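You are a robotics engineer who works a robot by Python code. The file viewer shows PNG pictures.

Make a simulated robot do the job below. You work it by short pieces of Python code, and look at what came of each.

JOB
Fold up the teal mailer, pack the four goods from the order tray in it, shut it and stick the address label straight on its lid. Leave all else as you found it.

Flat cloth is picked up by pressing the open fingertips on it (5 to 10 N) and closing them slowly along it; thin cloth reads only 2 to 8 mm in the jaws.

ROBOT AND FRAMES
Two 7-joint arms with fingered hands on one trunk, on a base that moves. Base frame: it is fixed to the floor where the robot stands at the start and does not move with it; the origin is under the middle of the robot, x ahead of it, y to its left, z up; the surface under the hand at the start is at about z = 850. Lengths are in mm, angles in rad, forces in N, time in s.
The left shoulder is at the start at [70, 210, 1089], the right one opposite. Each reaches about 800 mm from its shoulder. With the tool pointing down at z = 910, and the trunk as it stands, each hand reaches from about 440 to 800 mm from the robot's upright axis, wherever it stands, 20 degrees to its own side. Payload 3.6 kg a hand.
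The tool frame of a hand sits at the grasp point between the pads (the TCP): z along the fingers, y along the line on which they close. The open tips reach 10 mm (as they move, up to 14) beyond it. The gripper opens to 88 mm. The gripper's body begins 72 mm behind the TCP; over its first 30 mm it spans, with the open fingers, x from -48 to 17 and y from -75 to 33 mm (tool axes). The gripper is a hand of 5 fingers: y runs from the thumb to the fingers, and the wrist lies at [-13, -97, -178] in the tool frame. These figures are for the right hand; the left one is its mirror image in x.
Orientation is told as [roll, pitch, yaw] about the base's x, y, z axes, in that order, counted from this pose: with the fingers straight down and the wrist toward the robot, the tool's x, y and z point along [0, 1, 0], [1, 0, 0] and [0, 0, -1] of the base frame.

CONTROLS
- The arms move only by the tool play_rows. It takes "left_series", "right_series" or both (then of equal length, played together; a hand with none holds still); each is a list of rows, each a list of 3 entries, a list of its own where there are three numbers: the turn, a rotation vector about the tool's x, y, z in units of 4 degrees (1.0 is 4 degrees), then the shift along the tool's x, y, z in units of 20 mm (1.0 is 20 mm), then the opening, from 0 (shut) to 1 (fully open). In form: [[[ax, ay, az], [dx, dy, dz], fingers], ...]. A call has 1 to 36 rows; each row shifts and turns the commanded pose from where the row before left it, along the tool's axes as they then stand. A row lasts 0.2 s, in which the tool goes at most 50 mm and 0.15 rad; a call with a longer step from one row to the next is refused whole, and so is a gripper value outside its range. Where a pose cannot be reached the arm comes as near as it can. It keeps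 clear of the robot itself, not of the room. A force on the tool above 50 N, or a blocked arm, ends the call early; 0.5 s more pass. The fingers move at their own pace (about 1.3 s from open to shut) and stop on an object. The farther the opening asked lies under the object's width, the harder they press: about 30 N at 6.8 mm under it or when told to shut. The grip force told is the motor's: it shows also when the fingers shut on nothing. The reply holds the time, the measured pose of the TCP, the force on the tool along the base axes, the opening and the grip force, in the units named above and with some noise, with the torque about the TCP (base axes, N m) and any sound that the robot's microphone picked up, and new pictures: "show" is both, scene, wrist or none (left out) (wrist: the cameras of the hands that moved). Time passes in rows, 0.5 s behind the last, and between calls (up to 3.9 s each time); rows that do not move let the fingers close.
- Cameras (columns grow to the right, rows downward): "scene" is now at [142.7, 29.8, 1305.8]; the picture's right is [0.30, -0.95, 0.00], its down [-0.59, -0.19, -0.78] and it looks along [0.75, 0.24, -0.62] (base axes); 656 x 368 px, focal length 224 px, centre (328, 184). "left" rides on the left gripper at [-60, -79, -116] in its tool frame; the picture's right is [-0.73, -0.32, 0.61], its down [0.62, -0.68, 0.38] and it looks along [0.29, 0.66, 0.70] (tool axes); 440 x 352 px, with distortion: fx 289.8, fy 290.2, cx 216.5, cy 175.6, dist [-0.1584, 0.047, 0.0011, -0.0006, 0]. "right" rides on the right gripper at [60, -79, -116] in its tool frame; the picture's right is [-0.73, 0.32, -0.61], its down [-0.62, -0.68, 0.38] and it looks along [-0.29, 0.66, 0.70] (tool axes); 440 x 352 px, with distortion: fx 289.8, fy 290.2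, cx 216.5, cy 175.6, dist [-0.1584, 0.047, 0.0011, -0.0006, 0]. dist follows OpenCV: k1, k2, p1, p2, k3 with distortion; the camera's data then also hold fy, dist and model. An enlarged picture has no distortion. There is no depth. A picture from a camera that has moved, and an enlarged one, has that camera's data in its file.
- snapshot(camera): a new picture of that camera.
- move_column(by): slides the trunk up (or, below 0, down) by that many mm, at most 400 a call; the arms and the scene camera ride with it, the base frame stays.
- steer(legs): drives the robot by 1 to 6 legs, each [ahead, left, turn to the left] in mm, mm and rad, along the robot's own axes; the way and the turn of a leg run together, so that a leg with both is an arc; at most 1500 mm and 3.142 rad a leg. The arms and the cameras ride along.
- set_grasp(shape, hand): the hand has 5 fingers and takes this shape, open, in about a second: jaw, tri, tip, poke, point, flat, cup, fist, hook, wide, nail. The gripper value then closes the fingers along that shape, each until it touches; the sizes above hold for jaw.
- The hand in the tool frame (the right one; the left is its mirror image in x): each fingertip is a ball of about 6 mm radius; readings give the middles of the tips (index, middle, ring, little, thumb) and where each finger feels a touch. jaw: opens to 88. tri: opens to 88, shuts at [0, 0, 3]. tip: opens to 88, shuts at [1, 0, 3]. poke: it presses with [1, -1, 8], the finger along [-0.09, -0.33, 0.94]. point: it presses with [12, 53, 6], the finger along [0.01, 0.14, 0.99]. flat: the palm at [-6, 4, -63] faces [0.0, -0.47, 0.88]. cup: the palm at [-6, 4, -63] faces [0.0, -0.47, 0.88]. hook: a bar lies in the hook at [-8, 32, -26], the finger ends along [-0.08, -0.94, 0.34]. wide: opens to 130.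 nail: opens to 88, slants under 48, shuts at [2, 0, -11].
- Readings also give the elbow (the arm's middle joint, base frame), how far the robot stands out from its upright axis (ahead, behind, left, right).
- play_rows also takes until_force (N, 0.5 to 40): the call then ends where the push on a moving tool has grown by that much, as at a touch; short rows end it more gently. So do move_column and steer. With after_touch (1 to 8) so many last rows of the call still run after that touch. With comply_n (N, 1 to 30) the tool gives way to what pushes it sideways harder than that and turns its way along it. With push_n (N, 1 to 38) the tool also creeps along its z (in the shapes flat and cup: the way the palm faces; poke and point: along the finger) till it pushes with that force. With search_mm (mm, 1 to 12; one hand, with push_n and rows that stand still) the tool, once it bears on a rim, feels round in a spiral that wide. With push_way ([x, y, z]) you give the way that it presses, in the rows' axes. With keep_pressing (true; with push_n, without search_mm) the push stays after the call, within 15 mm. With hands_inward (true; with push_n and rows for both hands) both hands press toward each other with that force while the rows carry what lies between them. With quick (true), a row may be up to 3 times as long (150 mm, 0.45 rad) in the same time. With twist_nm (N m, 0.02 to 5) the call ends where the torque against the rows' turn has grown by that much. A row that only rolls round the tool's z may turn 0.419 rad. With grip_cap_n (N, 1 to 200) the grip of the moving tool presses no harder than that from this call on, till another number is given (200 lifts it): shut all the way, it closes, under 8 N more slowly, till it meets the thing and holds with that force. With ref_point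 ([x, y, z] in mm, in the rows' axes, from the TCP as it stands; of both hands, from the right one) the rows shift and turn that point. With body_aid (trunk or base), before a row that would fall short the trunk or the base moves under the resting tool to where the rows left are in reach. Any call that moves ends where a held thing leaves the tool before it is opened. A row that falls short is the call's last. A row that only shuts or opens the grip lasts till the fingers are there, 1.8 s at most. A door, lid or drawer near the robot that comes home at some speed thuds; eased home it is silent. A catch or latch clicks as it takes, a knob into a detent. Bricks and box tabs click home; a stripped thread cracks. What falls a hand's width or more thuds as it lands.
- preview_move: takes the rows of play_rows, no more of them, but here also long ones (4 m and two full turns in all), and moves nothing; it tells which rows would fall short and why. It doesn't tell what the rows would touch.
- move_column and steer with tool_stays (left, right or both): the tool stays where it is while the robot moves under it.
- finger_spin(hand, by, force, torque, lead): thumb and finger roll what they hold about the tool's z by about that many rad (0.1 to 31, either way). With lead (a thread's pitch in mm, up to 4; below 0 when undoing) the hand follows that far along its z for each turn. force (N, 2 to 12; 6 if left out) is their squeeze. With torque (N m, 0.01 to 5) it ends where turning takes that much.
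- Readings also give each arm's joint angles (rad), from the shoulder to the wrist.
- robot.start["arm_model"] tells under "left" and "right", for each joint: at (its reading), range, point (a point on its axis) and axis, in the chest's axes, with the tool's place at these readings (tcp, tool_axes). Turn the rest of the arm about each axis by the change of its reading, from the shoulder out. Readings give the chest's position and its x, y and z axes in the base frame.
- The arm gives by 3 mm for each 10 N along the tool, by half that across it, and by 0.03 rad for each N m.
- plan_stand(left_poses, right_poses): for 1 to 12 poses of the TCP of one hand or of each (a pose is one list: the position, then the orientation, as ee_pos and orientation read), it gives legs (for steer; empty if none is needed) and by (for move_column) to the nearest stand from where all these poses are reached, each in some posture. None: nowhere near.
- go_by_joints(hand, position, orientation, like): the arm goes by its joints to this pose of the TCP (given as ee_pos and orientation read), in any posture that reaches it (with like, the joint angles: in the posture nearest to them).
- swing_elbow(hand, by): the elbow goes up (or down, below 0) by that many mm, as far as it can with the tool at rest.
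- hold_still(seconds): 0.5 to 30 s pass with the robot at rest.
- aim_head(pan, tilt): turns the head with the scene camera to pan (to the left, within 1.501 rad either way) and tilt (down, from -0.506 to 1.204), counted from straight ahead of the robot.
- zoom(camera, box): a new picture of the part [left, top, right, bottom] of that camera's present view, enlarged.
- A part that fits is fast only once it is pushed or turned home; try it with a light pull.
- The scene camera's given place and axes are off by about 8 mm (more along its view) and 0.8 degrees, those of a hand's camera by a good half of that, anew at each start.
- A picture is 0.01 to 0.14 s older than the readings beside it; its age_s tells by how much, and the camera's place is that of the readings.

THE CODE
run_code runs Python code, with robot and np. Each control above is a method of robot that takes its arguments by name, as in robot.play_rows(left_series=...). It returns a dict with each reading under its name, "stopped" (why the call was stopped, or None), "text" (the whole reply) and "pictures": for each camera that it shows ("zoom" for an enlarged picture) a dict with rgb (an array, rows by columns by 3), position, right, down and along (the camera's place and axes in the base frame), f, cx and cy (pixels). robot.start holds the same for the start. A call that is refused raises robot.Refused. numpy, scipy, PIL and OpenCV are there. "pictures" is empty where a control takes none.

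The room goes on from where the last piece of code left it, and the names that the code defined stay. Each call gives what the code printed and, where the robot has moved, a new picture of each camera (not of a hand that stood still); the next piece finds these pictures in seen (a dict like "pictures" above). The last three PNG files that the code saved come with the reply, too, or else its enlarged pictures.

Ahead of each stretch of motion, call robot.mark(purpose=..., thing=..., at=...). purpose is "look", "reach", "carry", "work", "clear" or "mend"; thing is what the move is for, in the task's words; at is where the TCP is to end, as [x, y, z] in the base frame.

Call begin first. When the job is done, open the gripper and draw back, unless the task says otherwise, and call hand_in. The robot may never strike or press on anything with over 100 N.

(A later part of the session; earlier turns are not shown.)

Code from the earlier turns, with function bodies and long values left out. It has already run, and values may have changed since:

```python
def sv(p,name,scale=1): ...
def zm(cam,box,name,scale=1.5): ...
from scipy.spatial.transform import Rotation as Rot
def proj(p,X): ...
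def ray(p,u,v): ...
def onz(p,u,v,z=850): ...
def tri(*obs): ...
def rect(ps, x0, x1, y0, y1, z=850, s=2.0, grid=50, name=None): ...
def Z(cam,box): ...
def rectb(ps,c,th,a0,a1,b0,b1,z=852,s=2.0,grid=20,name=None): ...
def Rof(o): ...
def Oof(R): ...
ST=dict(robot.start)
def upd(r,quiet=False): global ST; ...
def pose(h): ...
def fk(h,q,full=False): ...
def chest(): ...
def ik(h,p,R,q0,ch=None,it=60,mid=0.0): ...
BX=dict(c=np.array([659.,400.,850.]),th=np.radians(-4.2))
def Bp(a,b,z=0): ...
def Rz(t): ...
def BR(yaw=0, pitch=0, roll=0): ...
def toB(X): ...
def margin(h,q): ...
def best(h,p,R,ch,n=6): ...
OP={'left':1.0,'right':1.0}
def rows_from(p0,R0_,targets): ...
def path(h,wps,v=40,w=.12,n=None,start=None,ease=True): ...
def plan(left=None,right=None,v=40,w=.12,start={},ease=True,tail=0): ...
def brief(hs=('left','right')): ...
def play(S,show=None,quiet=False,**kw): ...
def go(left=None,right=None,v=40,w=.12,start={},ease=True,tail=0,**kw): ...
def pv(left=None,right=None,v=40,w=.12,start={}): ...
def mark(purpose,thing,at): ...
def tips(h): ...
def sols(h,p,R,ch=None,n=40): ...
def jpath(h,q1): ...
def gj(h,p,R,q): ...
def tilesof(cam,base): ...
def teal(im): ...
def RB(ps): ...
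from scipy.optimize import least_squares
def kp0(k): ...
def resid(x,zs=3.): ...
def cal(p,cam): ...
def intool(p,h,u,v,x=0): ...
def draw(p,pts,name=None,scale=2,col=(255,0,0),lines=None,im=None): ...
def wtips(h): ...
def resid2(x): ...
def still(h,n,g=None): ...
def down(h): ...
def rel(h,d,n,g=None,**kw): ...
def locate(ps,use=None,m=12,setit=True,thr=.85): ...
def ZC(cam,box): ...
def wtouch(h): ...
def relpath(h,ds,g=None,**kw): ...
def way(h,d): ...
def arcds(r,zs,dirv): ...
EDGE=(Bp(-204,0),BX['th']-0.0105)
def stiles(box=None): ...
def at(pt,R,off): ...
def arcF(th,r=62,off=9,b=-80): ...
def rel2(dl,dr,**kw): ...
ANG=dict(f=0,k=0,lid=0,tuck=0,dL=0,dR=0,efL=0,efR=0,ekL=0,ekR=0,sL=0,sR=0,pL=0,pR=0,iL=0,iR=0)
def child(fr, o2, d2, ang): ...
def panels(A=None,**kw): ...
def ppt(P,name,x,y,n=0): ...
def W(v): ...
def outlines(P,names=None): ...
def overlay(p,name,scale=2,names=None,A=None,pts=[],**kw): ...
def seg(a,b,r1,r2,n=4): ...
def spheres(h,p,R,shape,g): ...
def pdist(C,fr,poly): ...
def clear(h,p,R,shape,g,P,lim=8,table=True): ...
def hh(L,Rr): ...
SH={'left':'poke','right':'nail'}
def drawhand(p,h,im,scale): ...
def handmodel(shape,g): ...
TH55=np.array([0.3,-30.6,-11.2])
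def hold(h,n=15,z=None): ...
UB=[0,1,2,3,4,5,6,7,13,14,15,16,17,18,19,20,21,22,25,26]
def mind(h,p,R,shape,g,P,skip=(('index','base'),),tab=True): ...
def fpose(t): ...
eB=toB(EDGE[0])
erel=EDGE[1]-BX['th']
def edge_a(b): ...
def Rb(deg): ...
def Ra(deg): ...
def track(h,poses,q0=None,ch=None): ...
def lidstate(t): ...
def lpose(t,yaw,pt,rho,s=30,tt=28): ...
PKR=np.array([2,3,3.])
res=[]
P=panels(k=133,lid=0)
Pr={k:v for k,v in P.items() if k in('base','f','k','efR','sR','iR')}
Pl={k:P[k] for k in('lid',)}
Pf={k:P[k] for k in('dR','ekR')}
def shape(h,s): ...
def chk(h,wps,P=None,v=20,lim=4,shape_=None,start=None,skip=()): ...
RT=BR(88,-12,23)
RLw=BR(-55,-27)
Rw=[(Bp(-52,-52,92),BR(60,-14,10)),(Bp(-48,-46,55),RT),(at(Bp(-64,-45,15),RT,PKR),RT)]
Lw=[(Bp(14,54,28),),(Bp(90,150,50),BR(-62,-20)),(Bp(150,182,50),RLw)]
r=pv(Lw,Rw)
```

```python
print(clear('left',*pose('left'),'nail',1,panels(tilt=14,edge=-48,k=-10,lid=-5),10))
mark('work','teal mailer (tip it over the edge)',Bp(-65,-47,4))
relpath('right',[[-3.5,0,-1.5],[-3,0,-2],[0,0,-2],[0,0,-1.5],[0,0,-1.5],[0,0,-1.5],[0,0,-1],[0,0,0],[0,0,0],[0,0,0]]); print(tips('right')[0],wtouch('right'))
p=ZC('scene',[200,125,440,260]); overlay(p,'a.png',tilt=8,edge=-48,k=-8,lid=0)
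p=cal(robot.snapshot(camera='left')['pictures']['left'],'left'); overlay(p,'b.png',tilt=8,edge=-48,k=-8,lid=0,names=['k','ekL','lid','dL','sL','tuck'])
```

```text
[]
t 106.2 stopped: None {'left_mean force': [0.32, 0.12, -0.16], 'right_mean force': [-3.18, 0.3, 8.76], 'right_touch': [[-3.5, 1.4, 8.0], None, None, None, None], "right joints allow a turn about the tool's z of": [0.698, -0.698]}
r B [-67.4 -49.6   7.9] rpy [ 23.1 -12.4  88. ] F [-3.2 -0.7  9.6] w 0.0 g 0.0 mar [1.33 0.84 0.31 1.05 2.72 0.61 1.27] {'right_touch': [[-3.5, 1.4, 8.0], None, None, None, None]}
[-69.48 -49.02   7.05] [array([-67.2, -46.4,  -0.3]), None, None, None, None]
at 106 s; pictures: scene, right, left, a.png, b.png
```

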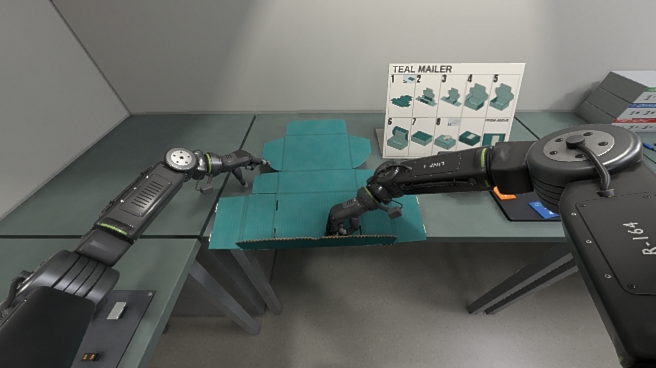

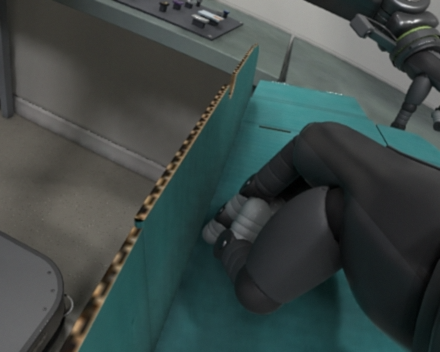

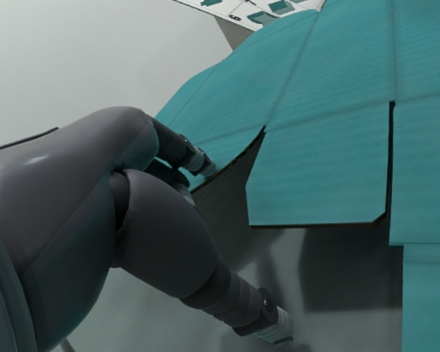

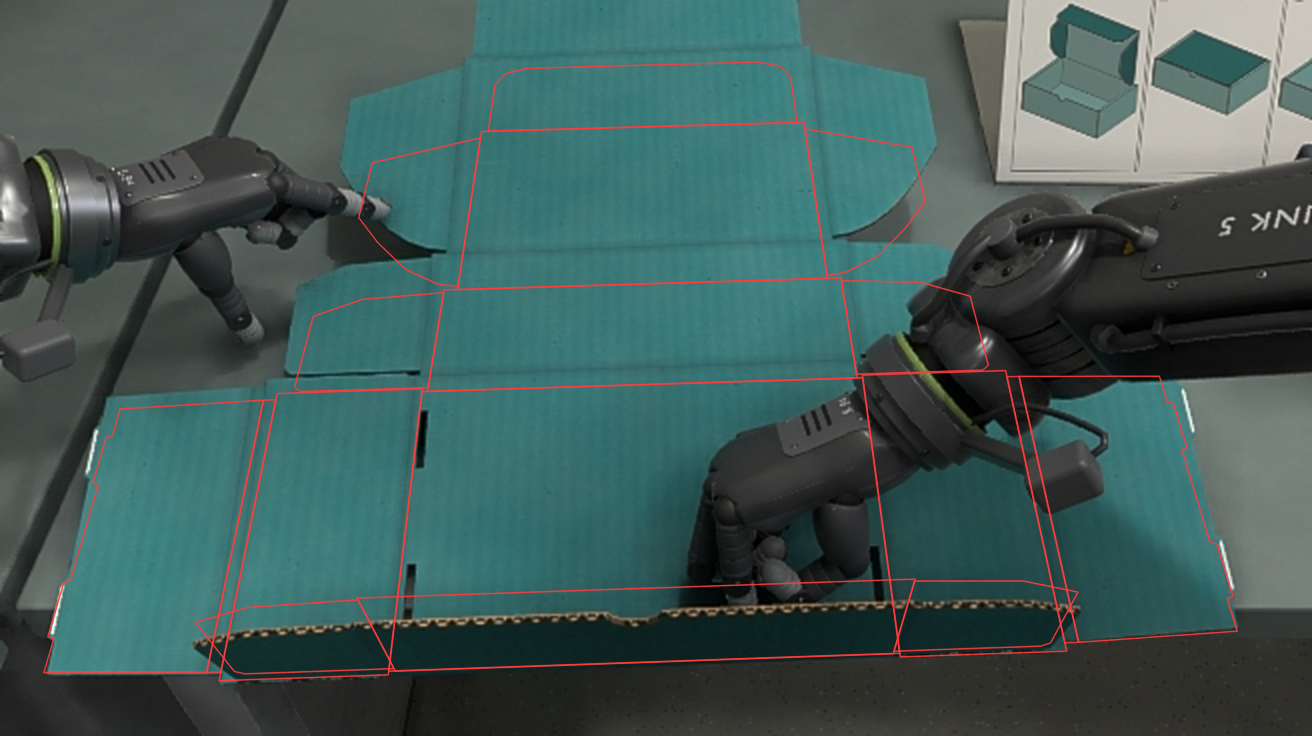

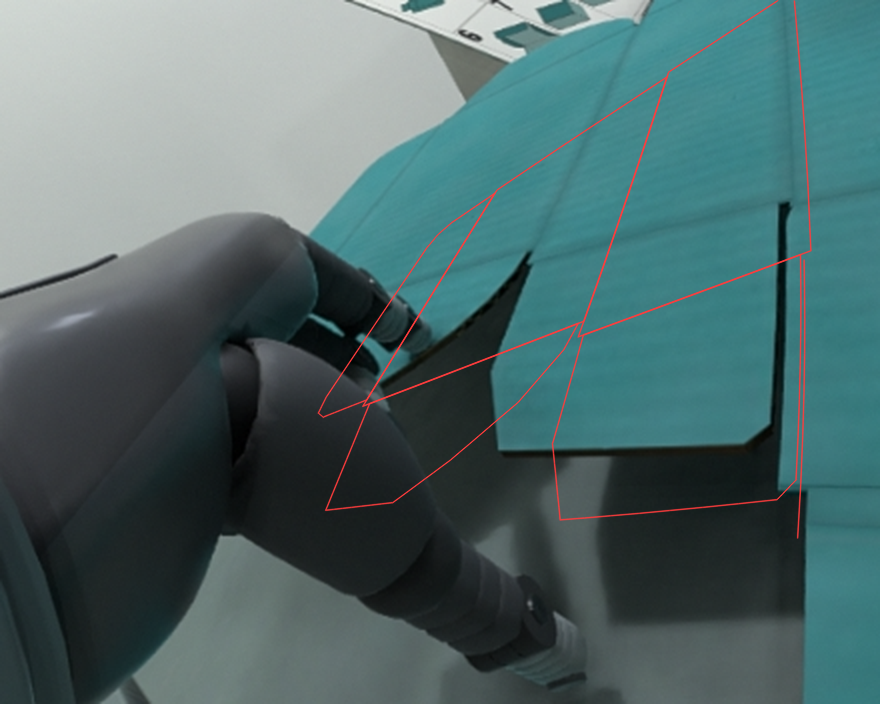

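```python
def vert(P,name,i): x,y=P[name][1][i]; return ppt(P,name,x,y)
def fit(obs,keys,pose_=False,scale=2,setit=False,fixed={}):
    # obs: (pic,u,v,panel,(x,y) or vertex index)
    c0=BX['c'].copy(); t0=BX['th']; x0=[fixed.get(k,ANG.get(k,0)) for k in keys]+([0,0,0] if pose_ else [])
    def f(x):
        A=dict(ANG); A.update(fixed); A.update(dict(zip(keys,x))); P=panels(A); r=[]
        dx=x[len(keys):] if pose_ else [0,0,0]
        for p,u,v,nm,q in obs:
            X=vert(P,nm,q) if isinstance(q,int) else ppt(P,nm,*q)
            X=Rz(np.radians(dx[2]))@X+[dx[0],dx[1],0]; X=c0+Rz(t0)@X
            s=p.get('scale',scale); r+=list((proj(p,X)-np.array([u,v])/s)*((X-p['position'])@p['along'])/p['f'])
        return np.array(r)
    s=least_squares(f,x0,loss='soft_l1'); x=s.x
    print({k:round(float(v),1) for k,v in zip(keys,x)},'pose',x[len(keys):].round(2),'res mm',np.linalg.norm(f(x).reshape(-1,2),axis=1).round(1))
    if setit:
        ANG.update({k:float(v) for k,v in zip(keys,x)})
        if pose_: BX['c']=Bp(x[-3],x[-2]); BX['th']+=np.radians(x[-1])
    return dict(zip(keys,x))
ps=ZC('scene',[200,125,440,260]); pl=p
print(panels()['dL'][1],panels()['ekL'][1],panels()['k'][0],panels()['sL'][0])
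obs=[(ps,447,251,'dL',0),(ps,833,238,'dR',0),(ps,467,58,'lid',(149.5,107)),(ps,808,46,'lid',(149.5,-107)),(ps,351,100,'dL',5),(ps,924,78,'dR',5),(ps,106,397,'iL',(75,-71.3)),(ps,45,672,'iL',(75,71.3)),(ps,1237,631,'iR',(75,-71.3)),(ps,420,373,'base',(76.3,116)),
(pl,530,254,'dL',0),(pl,500,451,'ekL',3),(pl,783,203,'base',(77,115)),(pl,780,489,'sL',(77.2,-78))]
A=fit(obs,['tilt','k','lid','dL'],True,fixed=dict(edge=-48,tilt=12))
print(tips('left'))
```

```text
[(0, np.float64(-2.5)), (12, np.float64(-5.0)), (32, np.float64(-18.0)), (52, np.float64(-42.0)), (67.5, np.float64(-66.0)), (67.5, np.float64(-119.5)), (0, np.float64(-142.5))] [(0, np.float64(-2.7)), (68, np.float64(-2.7)), (71.8, np.float64(-6.0)), (71.8, np.float64(-59.0)), (46, np.float64(-71.5)), (0, np.float64(-75.0))] (array([76.3,  0. ,  1.2]), array([1., 0., 0.]), array([0., 1., 0.]), array([0., 0., 1.])) (array([  0. , 117.8,   1.2]), array([0., 1., 0.]), array([-1.,  0.,  0.]), array([0., 0., 1.]))
{'tilt': 15.1, 'k': -2.8, 'lid': -0.0, 'dL': -2.8} pose [ 0.79 -0.23  0.12] res mm [0.5 1.2 1.6 0.8 0.4 1.  1.6 1.3 1.3 1.6 0.3 0.2 1.8 0.6]
[[174.71 147.67  61.92]
 [144.35 204.54  75.28]
 [150.77 217.25  79.74]
 [158.39 225.61  83.55]
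 [122.85 219.83  18.25]]
at 106 s; pictures: 254_zoom.png
```

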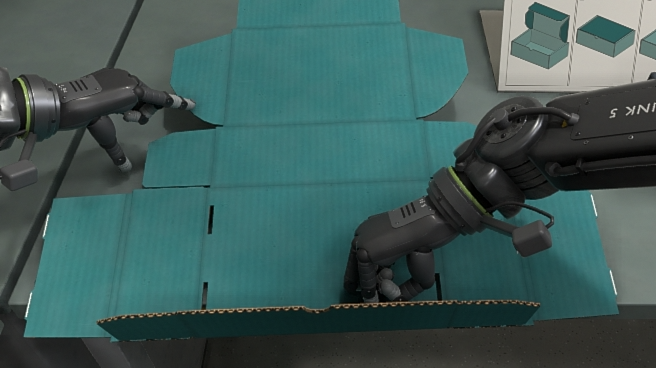

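```python
Pt=panels(tilt=15.1,edge=-48,k=-2.8,lid=0,dL=-1); TL=TH55*[-1,1,1]
RLw=BR(-57,-33)
c=ppt(Pt,'dL',27,-31,-11)+[.8,0,0]; print(c)
Lw=[(Bp(160,190,56),BR(-56,-30),.85),(at(W(c+[-12,38,-3]),RLw,TL),RLw,.58),(at(W(c),RLw,TL),RLw,.55)]
T=chk('left',Lw,Pt,v=8,lim=5); r=pv(Lw)
```

```text
[180.66 133.8   45.38]
left 15 [(0, [('index', 'dL', 4)]), (12, [('thumb', 'dL', 4)]), (13, [('thumb', 'dL', 3)]), (14, [('thumb', 'dL', 2)])]
5 rows: every row is in reach
left fingertips at the last pose, as now bent (base frame): [[740.0, 480.0, 927.0], [711.0, 540.0, 933.0], [718.0, 552.0, 938.0], [725.0, 560.0, 941.0], [695.0, 550.0, 874.0]]
at 106 s; pictures: scene
```

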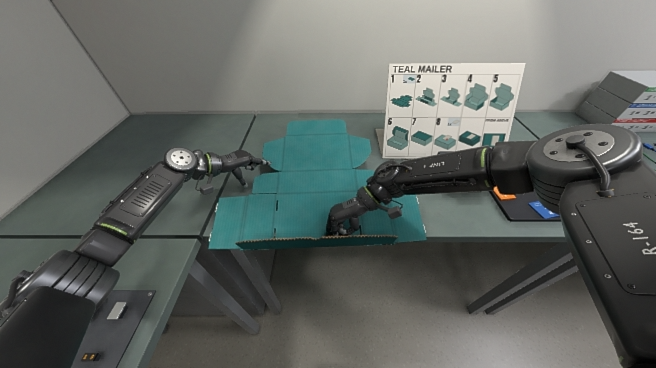

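```python
mark('reach','teal mailer back wall',Lw[-1][0])
go(Lw,v=14); print(tips('left')[[0,4]],wtouch('left'))
p=ZC('scene',[200,115,440,250]); overlay(p,'a.png',tilt=15.1,edge=-48,k=-2.8,lid=0)
```

```text
t 108.6 stopped: None {'left_touch': [None, None, None, None, [3.2, -35.2, -32.0]], 'right_touch': [[-2.2, 0.7, 8.8], None, None, None, None], "left joints allow a turn about the tool's z of": [0.349, -0.349]}
l B [196.9 107.   52.5] rpy [  0.3 -32.9 -56.9] F [-0.2  1.1  0. ] w 48.6 g 0.1 mar [2.01 0.86 1.86 0.84 0.97 0.56 1.77] {'left_touch': [None, None, None, None, [3.2, -35.2, -32.0]]}
[[208.16  91.27  77.16]
 [179.48 133.87  44.6 ]] [None, None, None, None, array([173.8, 148. ,  60.2])]
at 109 s; pictures: scene, left, a.png
```

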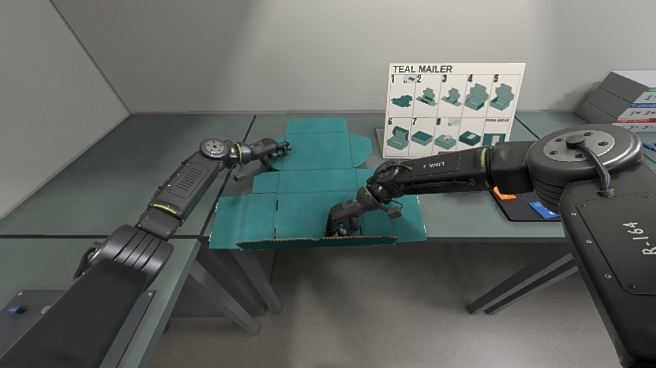

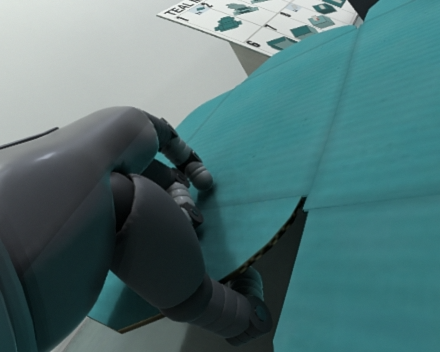

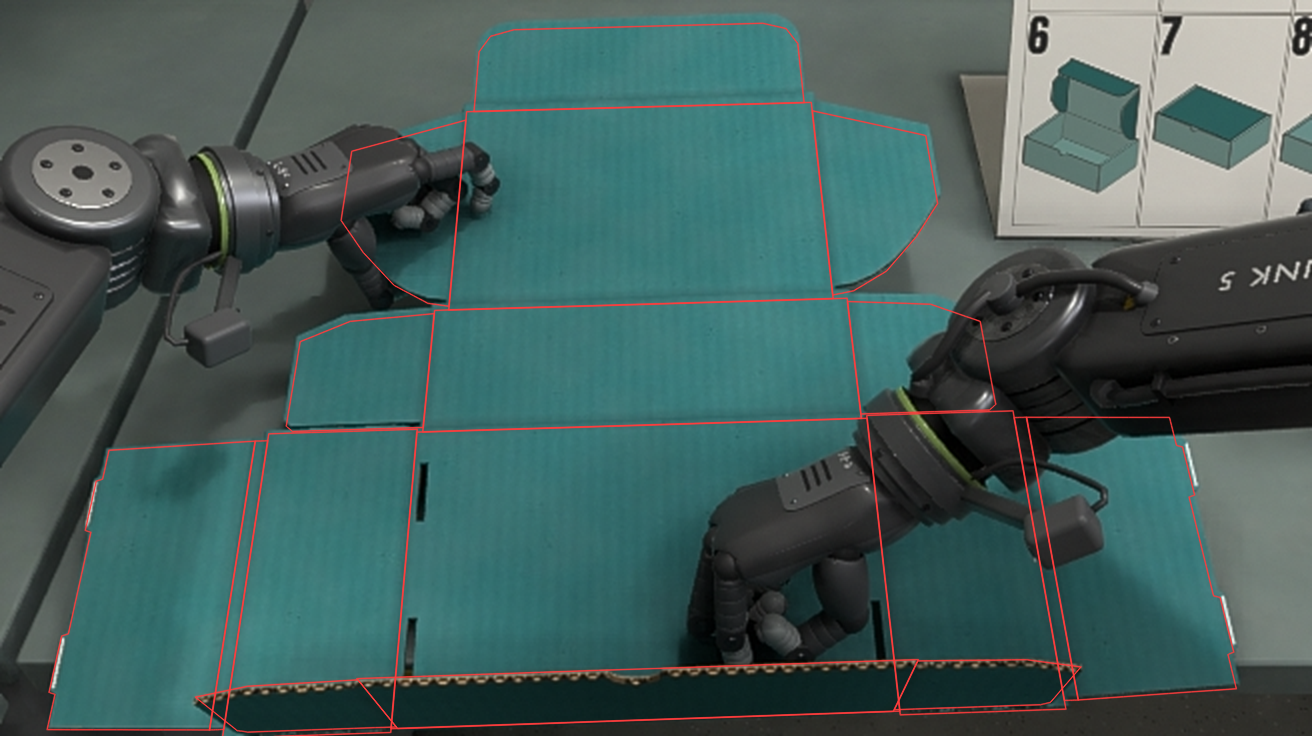

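```python
def lidstate(t): return panels(k=t,lid=3,dL=6)
def lpose(t,s=30,tt=26):
    P=lidstate(t); c=ppt(P,'dL',tt,-s,-8)
    R=Rb(t-np.interp(t,[12,30,90],[12,8,8]))@BR(-57,np.interp(t,[12,40,90],[-33,-29,-26])); return at(W(c),R,TL),R
for t in (25,40,55,70,80,90):
    print(t,clear('left',*lpose(t),'nail',.55,lidstate(t),6))
print(track('left',[lpose(t) for t in (25,40,55,70,80,90)]))
RH2=BR(80,-10,10); H2=at(Bp(0,-35,8),RH2,PKR)
print(clear('right',H2,RH2,'poke',1,lidstate(92),12),hh((*lpose(90),'nail',.55),(H2,RH2,'poke',1)))
mark('work','teal mailer (hold its base)',H2)
Rw=[(pose('right')[0]+[2,0,12],),(H2+[-25,0,22],BR(84,-11,14)),(H2+[0,0,20],RH2)]
go(right=Rw,v=14); print(wtouch('left'),tips('right')[0])
go([lpose(26)],[(H2+[0,0,-3],)],v=4,w=.04,tail=1); print(wtouch('left'),wtouch('right'))
r=play(still('right',3),push_n=20,push_way=down('right'),keep_pressing=True)
locate(stiles(),use=[0,1,2,3,4,5,6,7,13,14,15,16,25,26])
p=ZC('scene',[200,115,440,250]); overlay(p,'a.png',k=26,lid=3,dL=6)
```

```text
25 [('thumb', 'dL', 0)]
40 [('thumb', 'dL', 0)]
55 [('thumb', 'dL', -1)]
70 [('thumb', 'dL', -1)]
80 [('thumb', 'dL', -1), ('thumb2', 'dL', 6)]
90 [('cam', 'sL', -3), ('cam', 'pL', 2), ('cam', 'table', -1), ('thumb', 'dL', -1), ('thumb2', 'dL', 6)]
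([(0.64, 6, 0, 0.0), (0.71, 6, 0, 0.0), (0.69, 6, 0, 0.0), (0.59, 6, 0, 0.0), (0.48, 6, 0, 0.0), (0.33, 7, 0, 0.0)], array([ 0.22,  0.06,  0.17,  1.59,  1.95, -1.06, -2.67]))
[('wrist', 'dR', -4), ('palm', 'lid', 10), ('palm', 'dR', 11), ('index', 'base', 0), ('index', 'table', 2), ('others', 'lid', 11)] (108, 'index2', 'index2')
t 110.8 stopped: None {'left_touch': [None, None, None, None, [-0.7, -28.7, -16.9]], "right joints allow a turn about the tool's z of": [0.698, -0.873]}
r B [  2.  -38.3  27.6] rpy [ 10.  -10.   79.9] F [0.2 0.5 0.2] w 0.0 g 0.0 mar [1.23 0.81 0.29 1.05 2.68 0.86 1.2 ] {}
[None, None, None, None, array([179.1, 135.1,  50.1])] [  0.37 -39.47  26.36]
t 112.9 stopped: None {'left_touch': [None, None, None, None, [-2.3, -28.5, -14.3]], 'right_touch': [[-3.2, 2.4, 7.1], None, None, None, None], "left joints allow a turn about the tool's z of": [0.873, -0.349], "right joints allow a turn about the tool's z of": [0.698, -0.873]}
l B [189.7 105.4  55.4] rpy [ 18.6 -39.4 -67.9] F [-0.1  1.4 -3.1] w 48.2 g 0.0 mar [1.95 0.89 1.96 1.04 0.92 0.7  1.5 ] {'left_touch': [None, None, None, None, [-2.3, -28.5, -14.3]]}
r B [  3.5 -38.7  12.4] rpy [  9.9 -10.   80. ] F [ 2.  -0.9 11.2] w 0.0 g 0.1 mar [1.28 0.8  0.3  1.08 2.68 0.86 1.23] {'right_touch': [[-3.2, 2.4, 7.1], None, None, None, None]}
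[None, None, None, None, array([172.2, 130.9,  47.2])] [array([  6. , -35.4,   5.4]), None, None, None, None]
t 113.7 stopped: None {'left_mean force': [-0.41, 0.99, -3.74], 'left_touch': [None, None, None, None, [-2.0, -28.2, -14.9]], 'right_mean force': [1.99, -1.13, 15.16], 'right_still pressing with': 20, 'right_touch': [[-3.6, 1.8, 8.0], None, None, None, None], "right joints allow a turn about the tool's z of": [0.698, -0.873]}
r B [  3.1 -38.3  10.8] rpy [  9.9 -10.2  79.9] F [ 2.8 -2.  19.9] w 0.0 g 0.2 mar [1.28 0.8  0.3  1.09 2.68 0.87 1.23] {'right_touch': [[-3.6, 1.8, 8.0], None, None, None, None]}
n 9 shift [-0.09 -1.38] turn deg -0.59 res 1.1 0.19
at 114 s; pictures: scene, right, left, a.png
```

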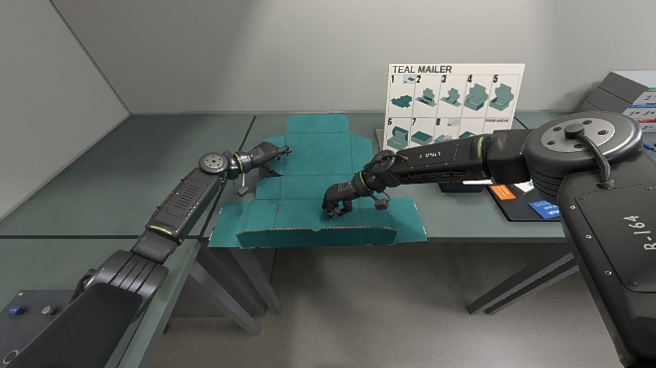

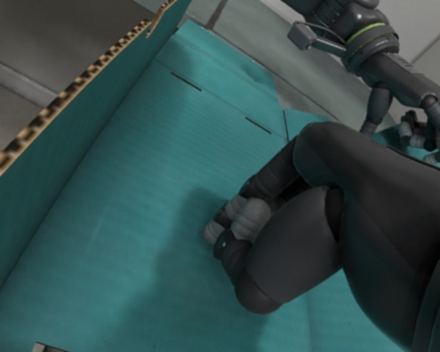

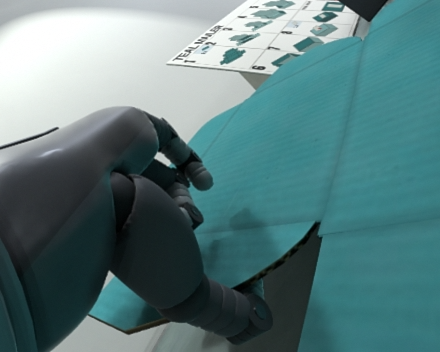

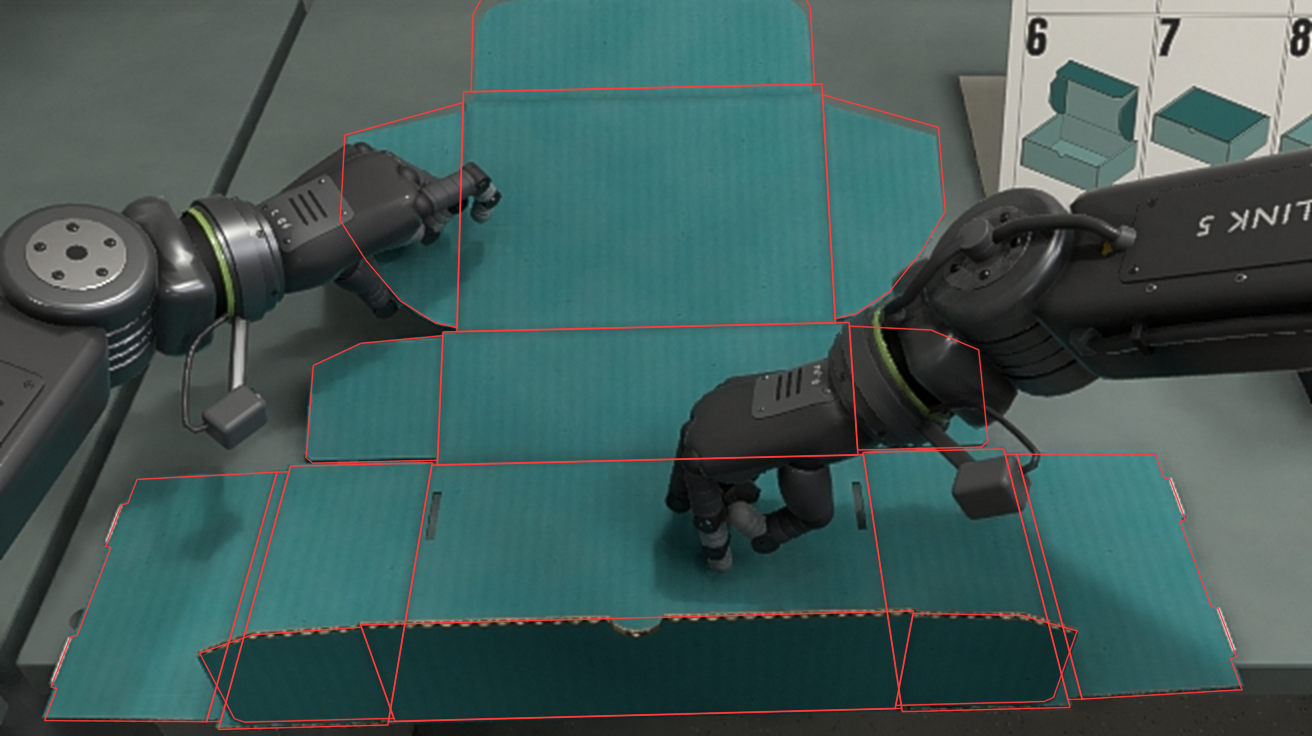

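```python
def lidstate(t): return panels(k=t,lid=1.5,dL=6)
print(clear('left',*lpose(84),'nail',.55,lidstate(84),8),clear('right',*pose('right'),'poke',1,lidstate(85),8))
Lw=[lpose(t) for t in (32,40,48,56,63,70,77,84)]
mark('work','teal mailer back wall',Lw[-1][0])
go(Lw,v=12,w=.09,tail=3); print(wtouch('left'))
p=ZC('scene',[200,90,440,250]); overlay(p,'a.png',k=84,lid=1.5,dL=6)
Lw=[lpose(t) for t in (75,65,55,47,40)]
mark('clear','teal mailer back wall',Lw[-1][0])
go(Lw,v=16,w=.12,tail=2); print(wtouch('left'))
p=ZC('scene',[200,90,440,250]); overlay(p,'b.png',k=43,lid=0,dL=0)
```

```text
[('cam', 'sL', 5), ('cam', 'table', 8), ('thumb', 'dL', -1), ('thumb2', 'dL', 6)] [('index', 'base', 0), ('index', 'table', 3)]
t 116.8 stopped: None {'left_mean force': [1.79, 4.08, -4.67], 'left_touch': [None, None, None, None, [4.0, -39.2, -25.2]], 'right_mean force': [0.97, -2.65, 20.07], 'right_still pressing with': 20, 'right_touch': [[-2.4, 2.4, 6.7], None, None, None, None], "left joints allow a turn about the tool's z of": [3.316, -1.222]}
l B [ 93.6 108.6 125.9] rpy [  91.1  -35.5 -112.1] F [ 2.4  4.1 -4.6] w 48.0 g 0.0 mar [1.4  0.69 2.5  0.92 0.71 0.61 0.36] {'left_touch': [None, None, None, None, [4.0, -39.2, -25.2]]}
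[None, None, None, None, array([ 83. , 149.6, 106. ])]
t 120.1 stopped: None {'left_mean force': [-0.13, 0.56, -0.61], 'left_touch': [None, None, None, None, [4.2, -38.1, -24.0]], 'right_mean force': [3.14, -6.12, 19.87], 'right_still pressing with': 20, 'right_touch': [[-3.1, 4.0, 7.9], None, None, None, None], "left joints allow a turn about the tool's z of": [4.538, -0.524]}
l B [172.  103.3  79.8] rpy [ 36.5 -41.2 -78.9] F [-0.9 -0.  -0.2] w 48.0 g 0.1 mar [1.82 0.93 2.03 1.23 0.91 0.8  1.31] {'left_touch': [None, None, None, None, [4.2, -38.1, -24.0]]}
[None, None, None, None, array([153.1, 143.4,  71.1])]
at 120 s; pictures: scene, left, a.png, b.png
```

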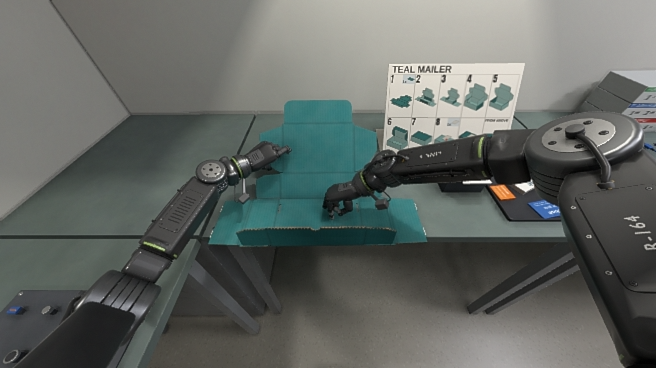

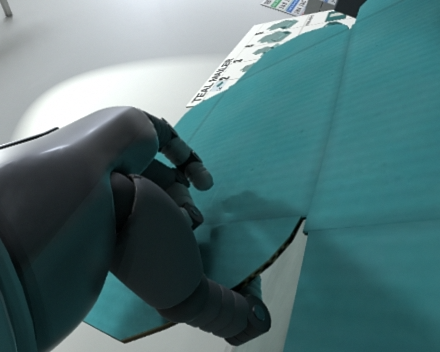

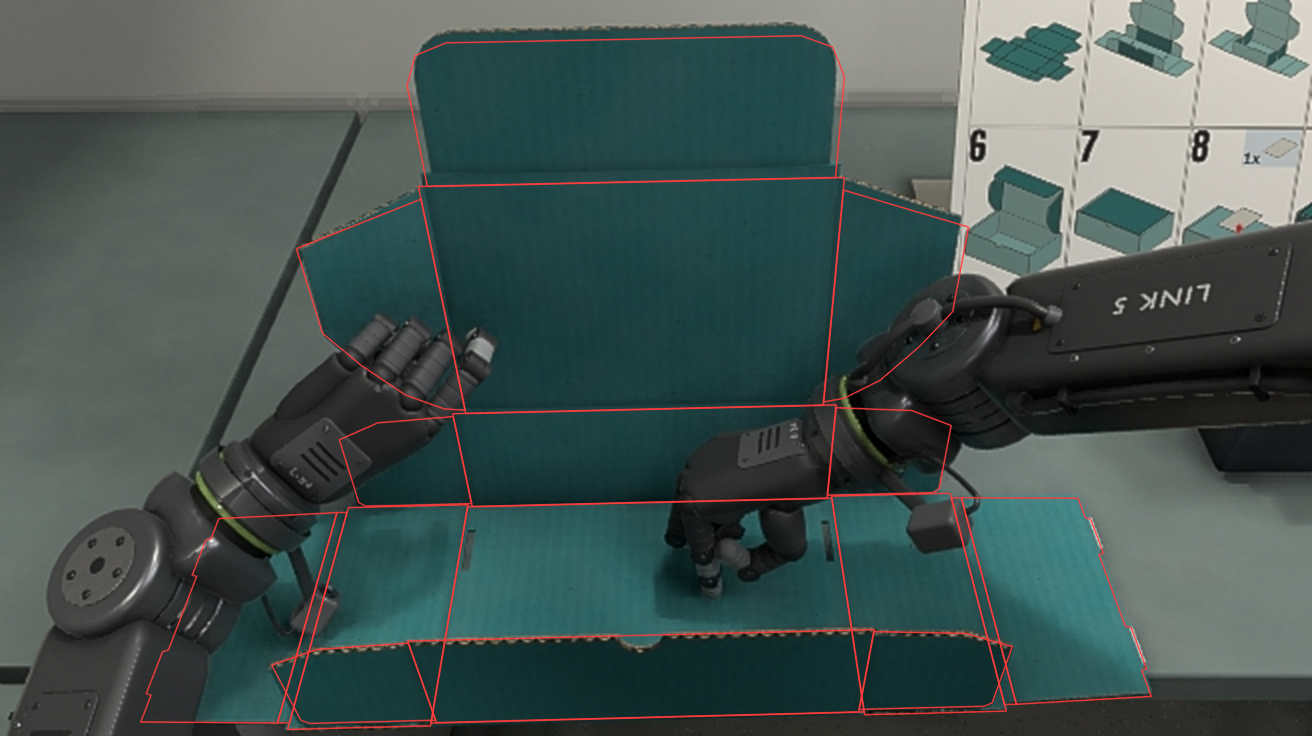

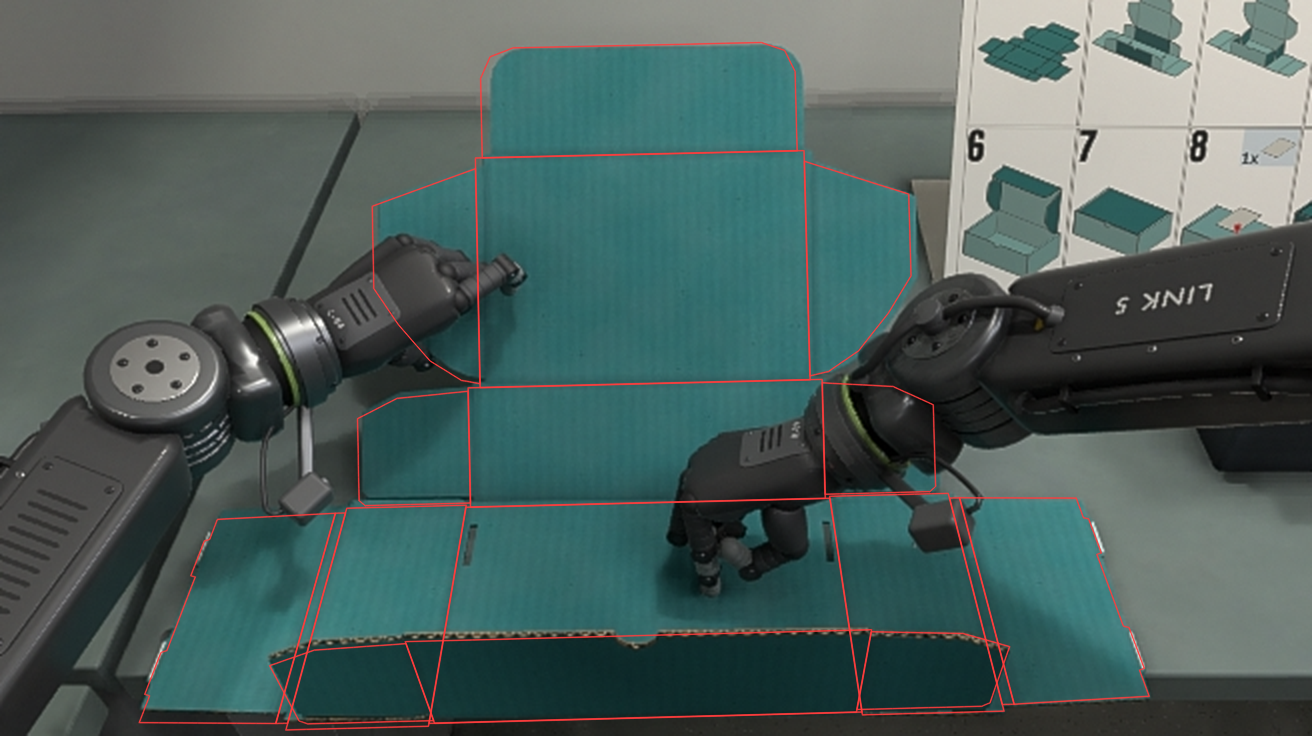

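```python
ANG['k']=42
P=panels(k=134,lid=3)
for b0,a0,pt,ro,yaw in((-160,0,-25,0,90),(-188,5,-25,0,90),(-188,5,-15,0,80),(-188,5,-32,0,90),(-215,5,-15,0,80),(-230,5,-15,0,80)):
    R=BR(yaw,pt,ro); p=at(Bp(a0,b0,8),R,PKR); print(b0,a0,pt,yaw,mind('right',p,R,'poke',1,P),track('right',[(p,R)])[0])
def forearm(h,q,P,ch=None):
    c,C=ch or chest(); J=fk(h,q,True)[2]; w=toB(C@J[5]+c); e=toB(C@J[3]+c); Cs=np.linspace(w,e,8)
    best=min([(round(float((pdist(Cs,fr,poly)-42).min())),nm) for nm,(fr,poly) in P.items()])
    return best,round(float(Cs[:,2].min()-42)),e.round(0)
PKL=np.array([-1,3,3.])
def kpose(t,b,yaw,pt,d0,d1,r0=118,r1=100):
    P=panels(k=t,lid=1); r=np.interp(t,[42,90],[r0,r1]); c=ppt(P,'lid',r-77.2,b,-7)
    R=Rb(t-90-np.interp(t,[42,132],[d0,d1]))@BR(yaw,pt); return at(W(c),R,PKL),R
res=[]
for b in(30,60,85):
  for yaw in(-75,-90,-105):
    for pt in(-25,-40):
      for d0,d1 in((30,45),(45,45),(45,70),(60,80)):
        ts=(42,65,90,110,133); PS=[kpose(t,b,yaw,pt,d0,d1) for t in ts]; q=np.array([1.2,.7,-1.5,1.5,1.2,-.8,1.5]); ms=[];cl=[];fa=[]
        for t,(p,R) in zip(ts,PS):
            Pp=panels(k=t,lid=1); cl.append(mind('left',p,R,'poke',1,Pp,skip=(('index','lid'),)))
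            tb=min([(C[:,2]-r).min() for C,r in spheres('left',p,R,'poke',1).values()]); cl.append((round(float(tb),1),'x','table'))
            q,e,er=ik('left',p,R,q,mid=.2,it=40); ms.append(round(float(margin('left',q).min()),2) if e<1 and er<.01 else -1); fa.append(forearm('left',q,Pp)[0])
        res.append((min(min(cl)[0],min(fa)[0],min(ms)*40),min(cl),min(fa),ms,b,yaw,pt,d0,d1))
res.sort(key=lambda x:-x[0]); [print(x) for x in res[:10]]
```

```text
-160 0 -25 90 (-6.2, 'others', 'ekR') [(0.54, 6, 0, 0.0)]
-188 5 -25 90 (0.5, 'others', 'ekR') [(0.45, 6, 0, 0.0)]
-188 5 -15 80 (-1.5, 'others', 'ekR') [(0.55, 3, 0, 0.0)]
-188 5 -32 90 (2.9, 'others', 'ekR') [(0.37, 6, 0, 0.0)]
-215 5 -15 80 (13.3, 'others', 'ekR') [(0.57, 3, 0, 0.0)]
-230 5 -15 80 (18.7, 'thumb2', 'iR') [(0.59, 3, 0, 0.0)]
(-40, (-8.8, 'thumb2', 'lid'), (-11, 'dL'), [-1, -1, 0.05, 0.34, 0.63], 30, -75, -25, 30, 45)
(-40, (-4.4, 'cam', 'dL'), (-9, 'dL'), [-1, -1, 0.03, 0.4, 0.72], 30, -75, -25, 45, 45)
(-40, (-4.3, 'thumb', 'lid'), (-6, 'dL'), [-1, -1, -1, 0.12, 0.39], 30, -75, -25, 45, 70)
(-40, (1.9, 'thumb', 'lid'), (-8, 'dL'), [-1, -1, -1, 0.03, 0.33], 30, -75, -25, 60, 80)
(-40, (-15.5, 'wrist', 'dL'), (2, 'dL'), [-1, -1, 0.23, 0.41, 0.56], 30, -75, -40, 30, 45)
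(-40, (-10.1, 'thumb2', 'lid'), (3, 'dL'), [-1, -1, 0.17, 0.39, 0.57], 30, -75, -40, 45, 45)
(-40, (-13.9, 'cam', 'dL'), (3, 'dL'), [-1, -1, 0.05, 0.26, 0.43], 30, -75, -40, 45, 70)
(-40, (-7.2, 'thumb2', 'lid'), (5, 'dL'), [-1, -1, -1, 0.24, 0.41], 30, -75, -40, 60, 80)
(-40, (-10.5, 'cam', 'dL'), (-6, 'dL'), [-1, -1, -1, 0.12, 0.39], 30, -90, -25, 30, 45)
(-40, (2.2, 'thumb2', 'lid'), (-6, 'dL'), [-1, -1, -1, 0.07, 0.39], 30, -90, -25, 45, 45)
at 120 s; pictures: none, as the robot has not moved
```

```python
def kpose(t,b,y0,y1,pt,d0,d1,r0=118,r1=100):
    P=panels(k=t,lid=1); r=np.interp(t,[42,90],[r0,r1]); c=ppt(P,'lid',r-77.2,b,-7)
    R=Rb(t-90-np.interp(t,[42,132],[d0,d1]))@BR(np.interp(t,[42,110],[y0,y1]),pt); return at(W(c),R,PKL),R
ts=(42,65,90,110,133); cand=[]
for b in(70,95):
  for y0,y1 in((-75,-80),(-90,-90),(-105,-90),(-120,-100)):
    for pt in(-25,-36):
      for d0,d1 in((25,45),(40,45),(40,60),(55,70)):
        PS=[kpose(t,b,y0,y1,pt,d0,d1) for t in ts]; cl=[]
        for t,(p,R) in zip(ts,PS):
            Pp=panels(k=t,lid=1); cl.append(mind('left',p,R,'poke',1,Pp,skip=(('index','lid'),))+(t,))
            tb=min([(C[:,2]-r).min() for C,r in spheres('left',p,R,'poke',1).values()]); cl.append((round(float(tb),1),'x','table',t))
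        if min(cl)[0]>1: cand.append((min(cl),(b,y0,y1,pt,d0,d1),PS))
print(len(cand))
for x,zc in((90,1160),(140,1160),(140,1100),(180,1160)):
    ch=(np.array([x+5,390,zc]),Rz(-.035)); res=[]
    for cl,par,PS in cand:
        q=np.array([1.2,.7,-1.5,1.5,1.2,-.8,.5]); ms=[];fa=[]
        for t,(p,R) in list(zip(ts,PS))[::-1]:
            q,e,er=ik('left',p,R,q,ch,mid=.2,it=40); ms.append(round(float(margin('left',q).min()),2) if e<1 and er<.01 else -1); fa.append(forearm('left',q,panels(k=t,lid=1),ch)[0])
        res.append((round(min(cl[0]*2,min(fa)[0],min(ms)*40),1),cl,min(fa),ms,par,q))
    res.sort(key=lambda x:-x[0]); print(x,zc); [print('  ',x) for x in res[:4]]
```

```text
0
90 1160
140 1160
140 1100
180 1160
at 120 s; pictures: none, as the robot has not moved
```

```python
def kp1(t,b,r,yaw,pt,d):
    P=panels(k=t,lid=1); c=ppt(P,'lid',r-77.2,b,-7) if r>78 else ppt(P,'k',r,b,-7)
    R=Rb(t-90-d)@BR(yaw,pt); return at(W(c),R,PKL),R
ch=(np.array([145,390,1160]),Rz(-.035))
def evalk(t,b,r,yaw,pt,d,ch,q0):
    p,R=kp1(t,b,r,yaw,pt,d); Pp=panels(k=t,lid=1)
    c=mind('left',p,R,'poke',1,Pp,skip=(('index','lid'),('index','k')))
    tb=min([((C[:,2]-rr).min(),k) for k,(C,rr) in spheres('left',p,R,'poke',1).items()]); c=min(c,(round(float(tb[0]),1),tb[1],'table'))
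    if c[0]<2: return None
    q,e,er=ik('left',p,R,q0,ch,mid=.2,it=40); m=round(float(margin('left',q).min()),2) if e<1 and er<.01 else -1
    fa=forearm('left',q,Pp,ch)
    return (round(min(c[0]*2,fa[0][0],fa[1],m*40),1),c,fa[0],m,(b,r,yaw,pt,d),q)
for t in(42,65,90,133):
    res=[]
    for b in(75,98):
      for r in((120,160) if t<60 else (100,125)):
        for yaw in(-75,-90,-105,-120):
          for pt in(-10,-25,-38):
            for d in(15,30,45,60,80):
                o=evalk(t,b,r,yaw,pt,d,ch,np.array([1.2,.7,-1.5,1.5,1.2,-.8,1.5]))
                if o: res.append(o)
    res.sort(key=lambda x:-x[0]); print(t,len(res)); [print('  ',x) for x in res[:7]]
```

```text
42 40
   (-40, (3.2, 'thumb2', 'lid'), (-13, 'dL'), -1, (75, 120, -75, -10, 45), array([ 1.33,  0.58, -1.77,  1.09,  2.83, -1.38, -0.19]))
   (-40, (2.3, 'thumb2', 'dL'), (-13, 'dL'), -1, (75, 120, -90, -10, 30), array([ 1.33,  0.58, -1.73,  1.08,  2.83, -1.38, -0.54]))
   (-40, (8.5, 'wrist', 'table'), (-13, 'dL'), -1, (75, 120, -90, -10, 45), array([ 1.17,  0.6 , -1.54,  1.12,  2.83, -1.38, -0.28]))
   (-40, (2.2, 'thumb2', 'dL'), (20, 'dL'), -1, (75, 120, -90, -25, 45), array([ 1.09,  0.6 , -1.41,  1.02,  2.83, -1.38, -0.25]))
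   (-40, (7.6, 'index2', 'lid'), (-19, 'dL'), -1, (75, 120, -105, -10, 30), array([ 1.19,  0.6 , -1.54,  1.14,  2.83, -1.38, -0.64]))
   (-40, (2.5, 'thumb', 'dL'), (8, 'dL'), -1, (75, 120, -105, -25, 15), array([ 1.16,  0.6 , -1.47,  1.05,  2.83, -1.38, -0.82]))
   (-40, (3.2, 'thumb2', 'lid'), (-4, 'dL'), -1, (75, 160, -75, -10, 45), array([ 1.36,  0.57, -1.73,  1.06,  2.83, -1.38, -0.13]))
65 106
   (-40, (3.2, 'thumb2', 'lid'), (9, 'dL'), -1, (75, 100, -75, -10, 45), array([ 1.52,  0.57, -1.97,  1.13,  2.83, -1.38, -0.51]))
   (-40, (10.5, 'thumb', 'lid'), (5, 'dL'), -1, (75, 100, -75, -10, 60), array([ 1.41,  0.61, -1.86,  1.19,  2.83, -1.38, -0.3 ]))
   (-40, (16.2, 'index2', 'lid'), (6, 'dL'), -1, (75, 100, -75, -10, 80), array([ 1.2 ,  0.66, -1.62,  1.25,  2.83, -1.38,  0.02]))
   (-40, (9.6, 'thumb', 'dL'), (35, 'dL'), -1, (75, 100, -75, -25, 80), array([ 1.18,  0.67, -1.57,  1.15,  2.83, -1.38,  0.02]))
   (-40, (2.3, 'thumb2', 'dL'), (10, 'dL'), -1, (75, 100, -90, -10, 30), array([ 1.51,  0.58, -1.93,  1.14,  2.83, -1.38, -0.85]))
   (-40, (8.7, 'thumb2', 'dL'), (5, 'dL'), -1, (75, 100, -90, -10, 45), array([ 1.4 ,  0.62, -1.81,  1.19,  2.83, -1.38, -0.64]))
   (-40, (14.2, 'index2', 'lid'), (6, 'dL'), -1, (75, 100, -90, -10, 60), array([ 1.25,  0.65, -1.64,  1.23,  2.83, -1.38, -0.4 ]))
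90 150
   (4.0, (2.3, 'thumb2', 'dL'), (51, 'dL'), 0.1, (75, 100, -90, -10, 30), array([ 1.34,  0.77, -1.46,  1.47,  2.35, -1.31, -0.8 ]))
   (3.6, (3.2, 'thumb2', 'lid'), (52, 'dL'), 0.09, (75, 100, -75, -10, 45), array([ 1.36,  0.75, -1.51,  1.42,  2.34, -1.32, -0.45]))
   (3.6, (2.3, 'thumb2', 'dL'), (63, 'dL'), 0.09, (75, 125, -90, -10, 30), array([ 1.39,  0.78, -1.46,  1.49,  2.37, -1.33, -0.76]))
   (3.2, (2.5, 'thumb', 'dL'), (56, 'dL'), 0.08, (75, 100, -105, -25, 15), array([ 1.14,  0.81, -1.25,  1.46,  2.44, -1.33, -1.23]))
   (3.2, (2.5, 'thumb', 'dL'), (61, 'dL'), 0.08, (75, 125, -105, -25, 15), array([ 1.19,  0.82, -1.25,  1.49,  2.46, -1.34, -1.18]))
   (3.2, (2.2, 'thumb2', 'dL'), (84, 'dL'), 0.08, (98, 100, -90, -25, 45), array([ 1.27,  0.83, -1.53,  1.34,  2.69, -1.33, -0.88]))
   (3.2, (2.2, 'thumb2', 'dL'), (85, 'dL'), 0.08, (98, 125, -90, -25, 45), array([ 1.3 ,  0.85, -1.5 ,  1.38,  2.68, -1.34, -0.81]))
133 156
   (19.2, (9.6, 'thumb', 'dL'), (96, 'dL'), 0.48, (75, 125, -75, -25, 80), array([ 0.95,  1.13, -1.17,  2.03,  2.17, -0.92, -0.4 ]))
   (18.8, (9.6, 'thumb', 'dL'), (96, 'dL'), 0.47, (75, 100, -75, -25, 80), array([ 0.92,  1.07, -1.15,  1.94,  2.16, -0.94, -0.45]))
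   (16.8, (10.5, 'thumb', 'lid'), (95, 'dL'), 0.42, (75, 100, -75, -10, 60), array([ 1.2 ,  1.08, -1.38,  2.09,  1.87, -0.91, -0.35]))
   (15.6, (8.7, 'thumb2', 'dL'), (92, 'dL'), 0.39, (75, 100, -90, -10, 45), array([ 1.2 ,  1.1 , -1.38,  2.13,  1.89, -0.88, -0.73]))
   (13.6, (7.6, 'index2', 'lid'), (90, 'dL'), 0.34, (75, 100, -105, -10, 30), array([ 1.25,  1.1 , -1.42,  2.17,  1.85, -0.88, -1.03]))
   (13.6, (10.5, 'thumb', 'lid'), (100, 'dL'), 0.34, (75, 125, -75, -10, 60), array([ 1.24,  1.12, -1.38,  2.18,  1.87, -0.91, -0.29]))
   (13.6, (14.2, 'index2', 'lid'), (106, 'dL'), 0.34, (75, 125, -90, -10, 60), array([ 1.15,  1.04, -1.28,  2.04,  2.06, -1.07, -0.64]))
at 120 s; pictures: none, as the robot has not moved
```

```python
IXL=np.array([-0.3,30.3,-10.0])
def kstate(t):
    u=np.clip((t-42)/40,0,1); return panels(k=t,lid=9*u,dL=2*u)
def hpose(t,yaw,pt,s=127,tt=14):
    P=kstate(t); c=ppt(P,'dL',tt,-s,-7); R=BR(yaw,pt); return at(W(c),R,IXL),R
for t in(42,60,80,100,118,134):
    res=[]
    for yaw in(0,-15,-30,-45):
      for pt in(15,5,-5,-15,-30):
        p,R=hpose(t,yaw,pt); c=mind('left',p,R,'nail',.55,kstate(t),skip=(('index','dL'),)); ci=[x for x in clear('left',p,R,'nail',.55,kstate(t),0) if x[0]=='index']
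        q,e,er=ik('left',p,R,[1.4,.8,-1.6,1.6,1.2,-.8,.6],mid=.2); m=round(float(margin('left',q).min()),2) if e<1 and er<.01 else -1
        res.append((round(min(c[0]*2,m*40),1),c,ci,m,yaw,pt))
    res.sort(key=lambda x:-x[0]); print(t); [print('  ',x) for x in res[:6]]
```

```text
42
   (7.6, (5.0, 'others', 'dL'), [('index', 'dL', 0)], 0.19, 0, 15)
   (7.4, (3.7, 'index2', 'dL'), [('index', 'dL', 0)], 0.32, 0, 5)
   (2.8, (1.4, 'index2', 'dL'), [('index', 'dL', -1)], 0.4, 0, -5)
   (1.8, (0.9, 'index2', 'tuck'), [('index', 'dL', 0)], 0.38, -15, 5)
   (0.8, (0.4, 'index2', 'dL'), [('index', 'dL', -1)], 0.52, -15, -5)
   (-0.2, (-0.1, 'index2', 'tuck'), [('index', 'dL', 0)], 0.2, -15, 15)
60
   (9.4, (4.7, 'others', 'dL'), [('index', 'dL', 0)], 0.29, 0, -5)
   (8.4, (4.2, 'index2', 'dL'), [('index', 'dL', 0)], 0.31, 0, -15)
   (7.6, (3.8, 'others', 'dL'), [('index', 'dL', 0)], 0.24, 0, 5)
   (7.0, (3.5, 'index2', 'dL'), [('index', 'dL', 0)], 0.53, -15, -15)
   (6.4, (3.4, 'index2', 'tuck'), [('index', 'dL', 0)], 0.16, 0, 15)
   (6.4, (3.2, 'index2', 'tuck'), [('index', 'dL', 0)], 0.41, -15, -5)
80
   (7.6, (3.8, 'others', 'dL'), [], 0.42, -30, -5)
   (7.0, (3.5, 'others', 'dL'), [('index', 'dL', 0)], 0.32, -15, -5)
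   (6.8, (3.6, 'others', 'dL'), [('index', 'dL', 0)], 0.17, 0, -15)
   (5.6, (4.6, 'others', 'dL'), [('index', 'dL', 0)], 0.14, 0, -30)
   (5.4, (2.7, 'index2', 'tuck'), [('index', 'dL', 0)], 0.19, 0, -5)
   (5.4, (2.7, 'others', 'dL'), [('index', 'dL', 0)], 0.39, -15, -15)
100
   (12.0, (7.2, 'others', 'dL'), [], 0.3, -45, 5)
   (10.4, (7.0, 'others', 'dL'), [], 0.26, -30, 5)
   (10.4, (5.2, 'others', 'dL'), [], 0.38, -30, -5)
   (9.6, (5.9, 'others', 'dL'), [], 0.24, -15, -5)
   (8.6, (4.3, 'others', 'dL'), [], 0.23, -15, -15)
   (8.6, (4.3, 'others', 'dL'), [], 0.46, -45, -5)
118
   (12.4, (9.0, 'index', 'lid'), [], 0.31, -45, 5)
   (11.2, (6.8, 'others', 'dL'), [], 0.28, -45, -5)
   (10.0, (9.0, 'index', 'lid'), [], 0.25, -30, 5)
   (7.6, (8.8, 'index', 'lid'), [], 0.19, -45, 15)
   (7.2, (9.0, 'index', 'lid'), [], 0.18, -15, 15)
   (7.2, (3.6, 'others', 'dL'), [], 0.22, -45, -15)
134
   (8.8, (8.4, 'index', 'lid'), [], 0.22, -45, 15)
   (7.2, (9.1, 'index', 'lid'), [], 0.18, -30, 15)
   (7.2, (9.1, 'index', 'lid'), [], 0.18, -45, 5)
   (6.8, (9.1, 'index', 'lid'), [], 0.17, -15, 15)
   (5.2, (9.1, 'index', 'lid'), [], 0.13, 0, 15)
   (4.4, (9.1, 'index', 'lid'), [], 0.11, -45, -5)
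at 120 s; pictures: none, as the robot has not moved
```

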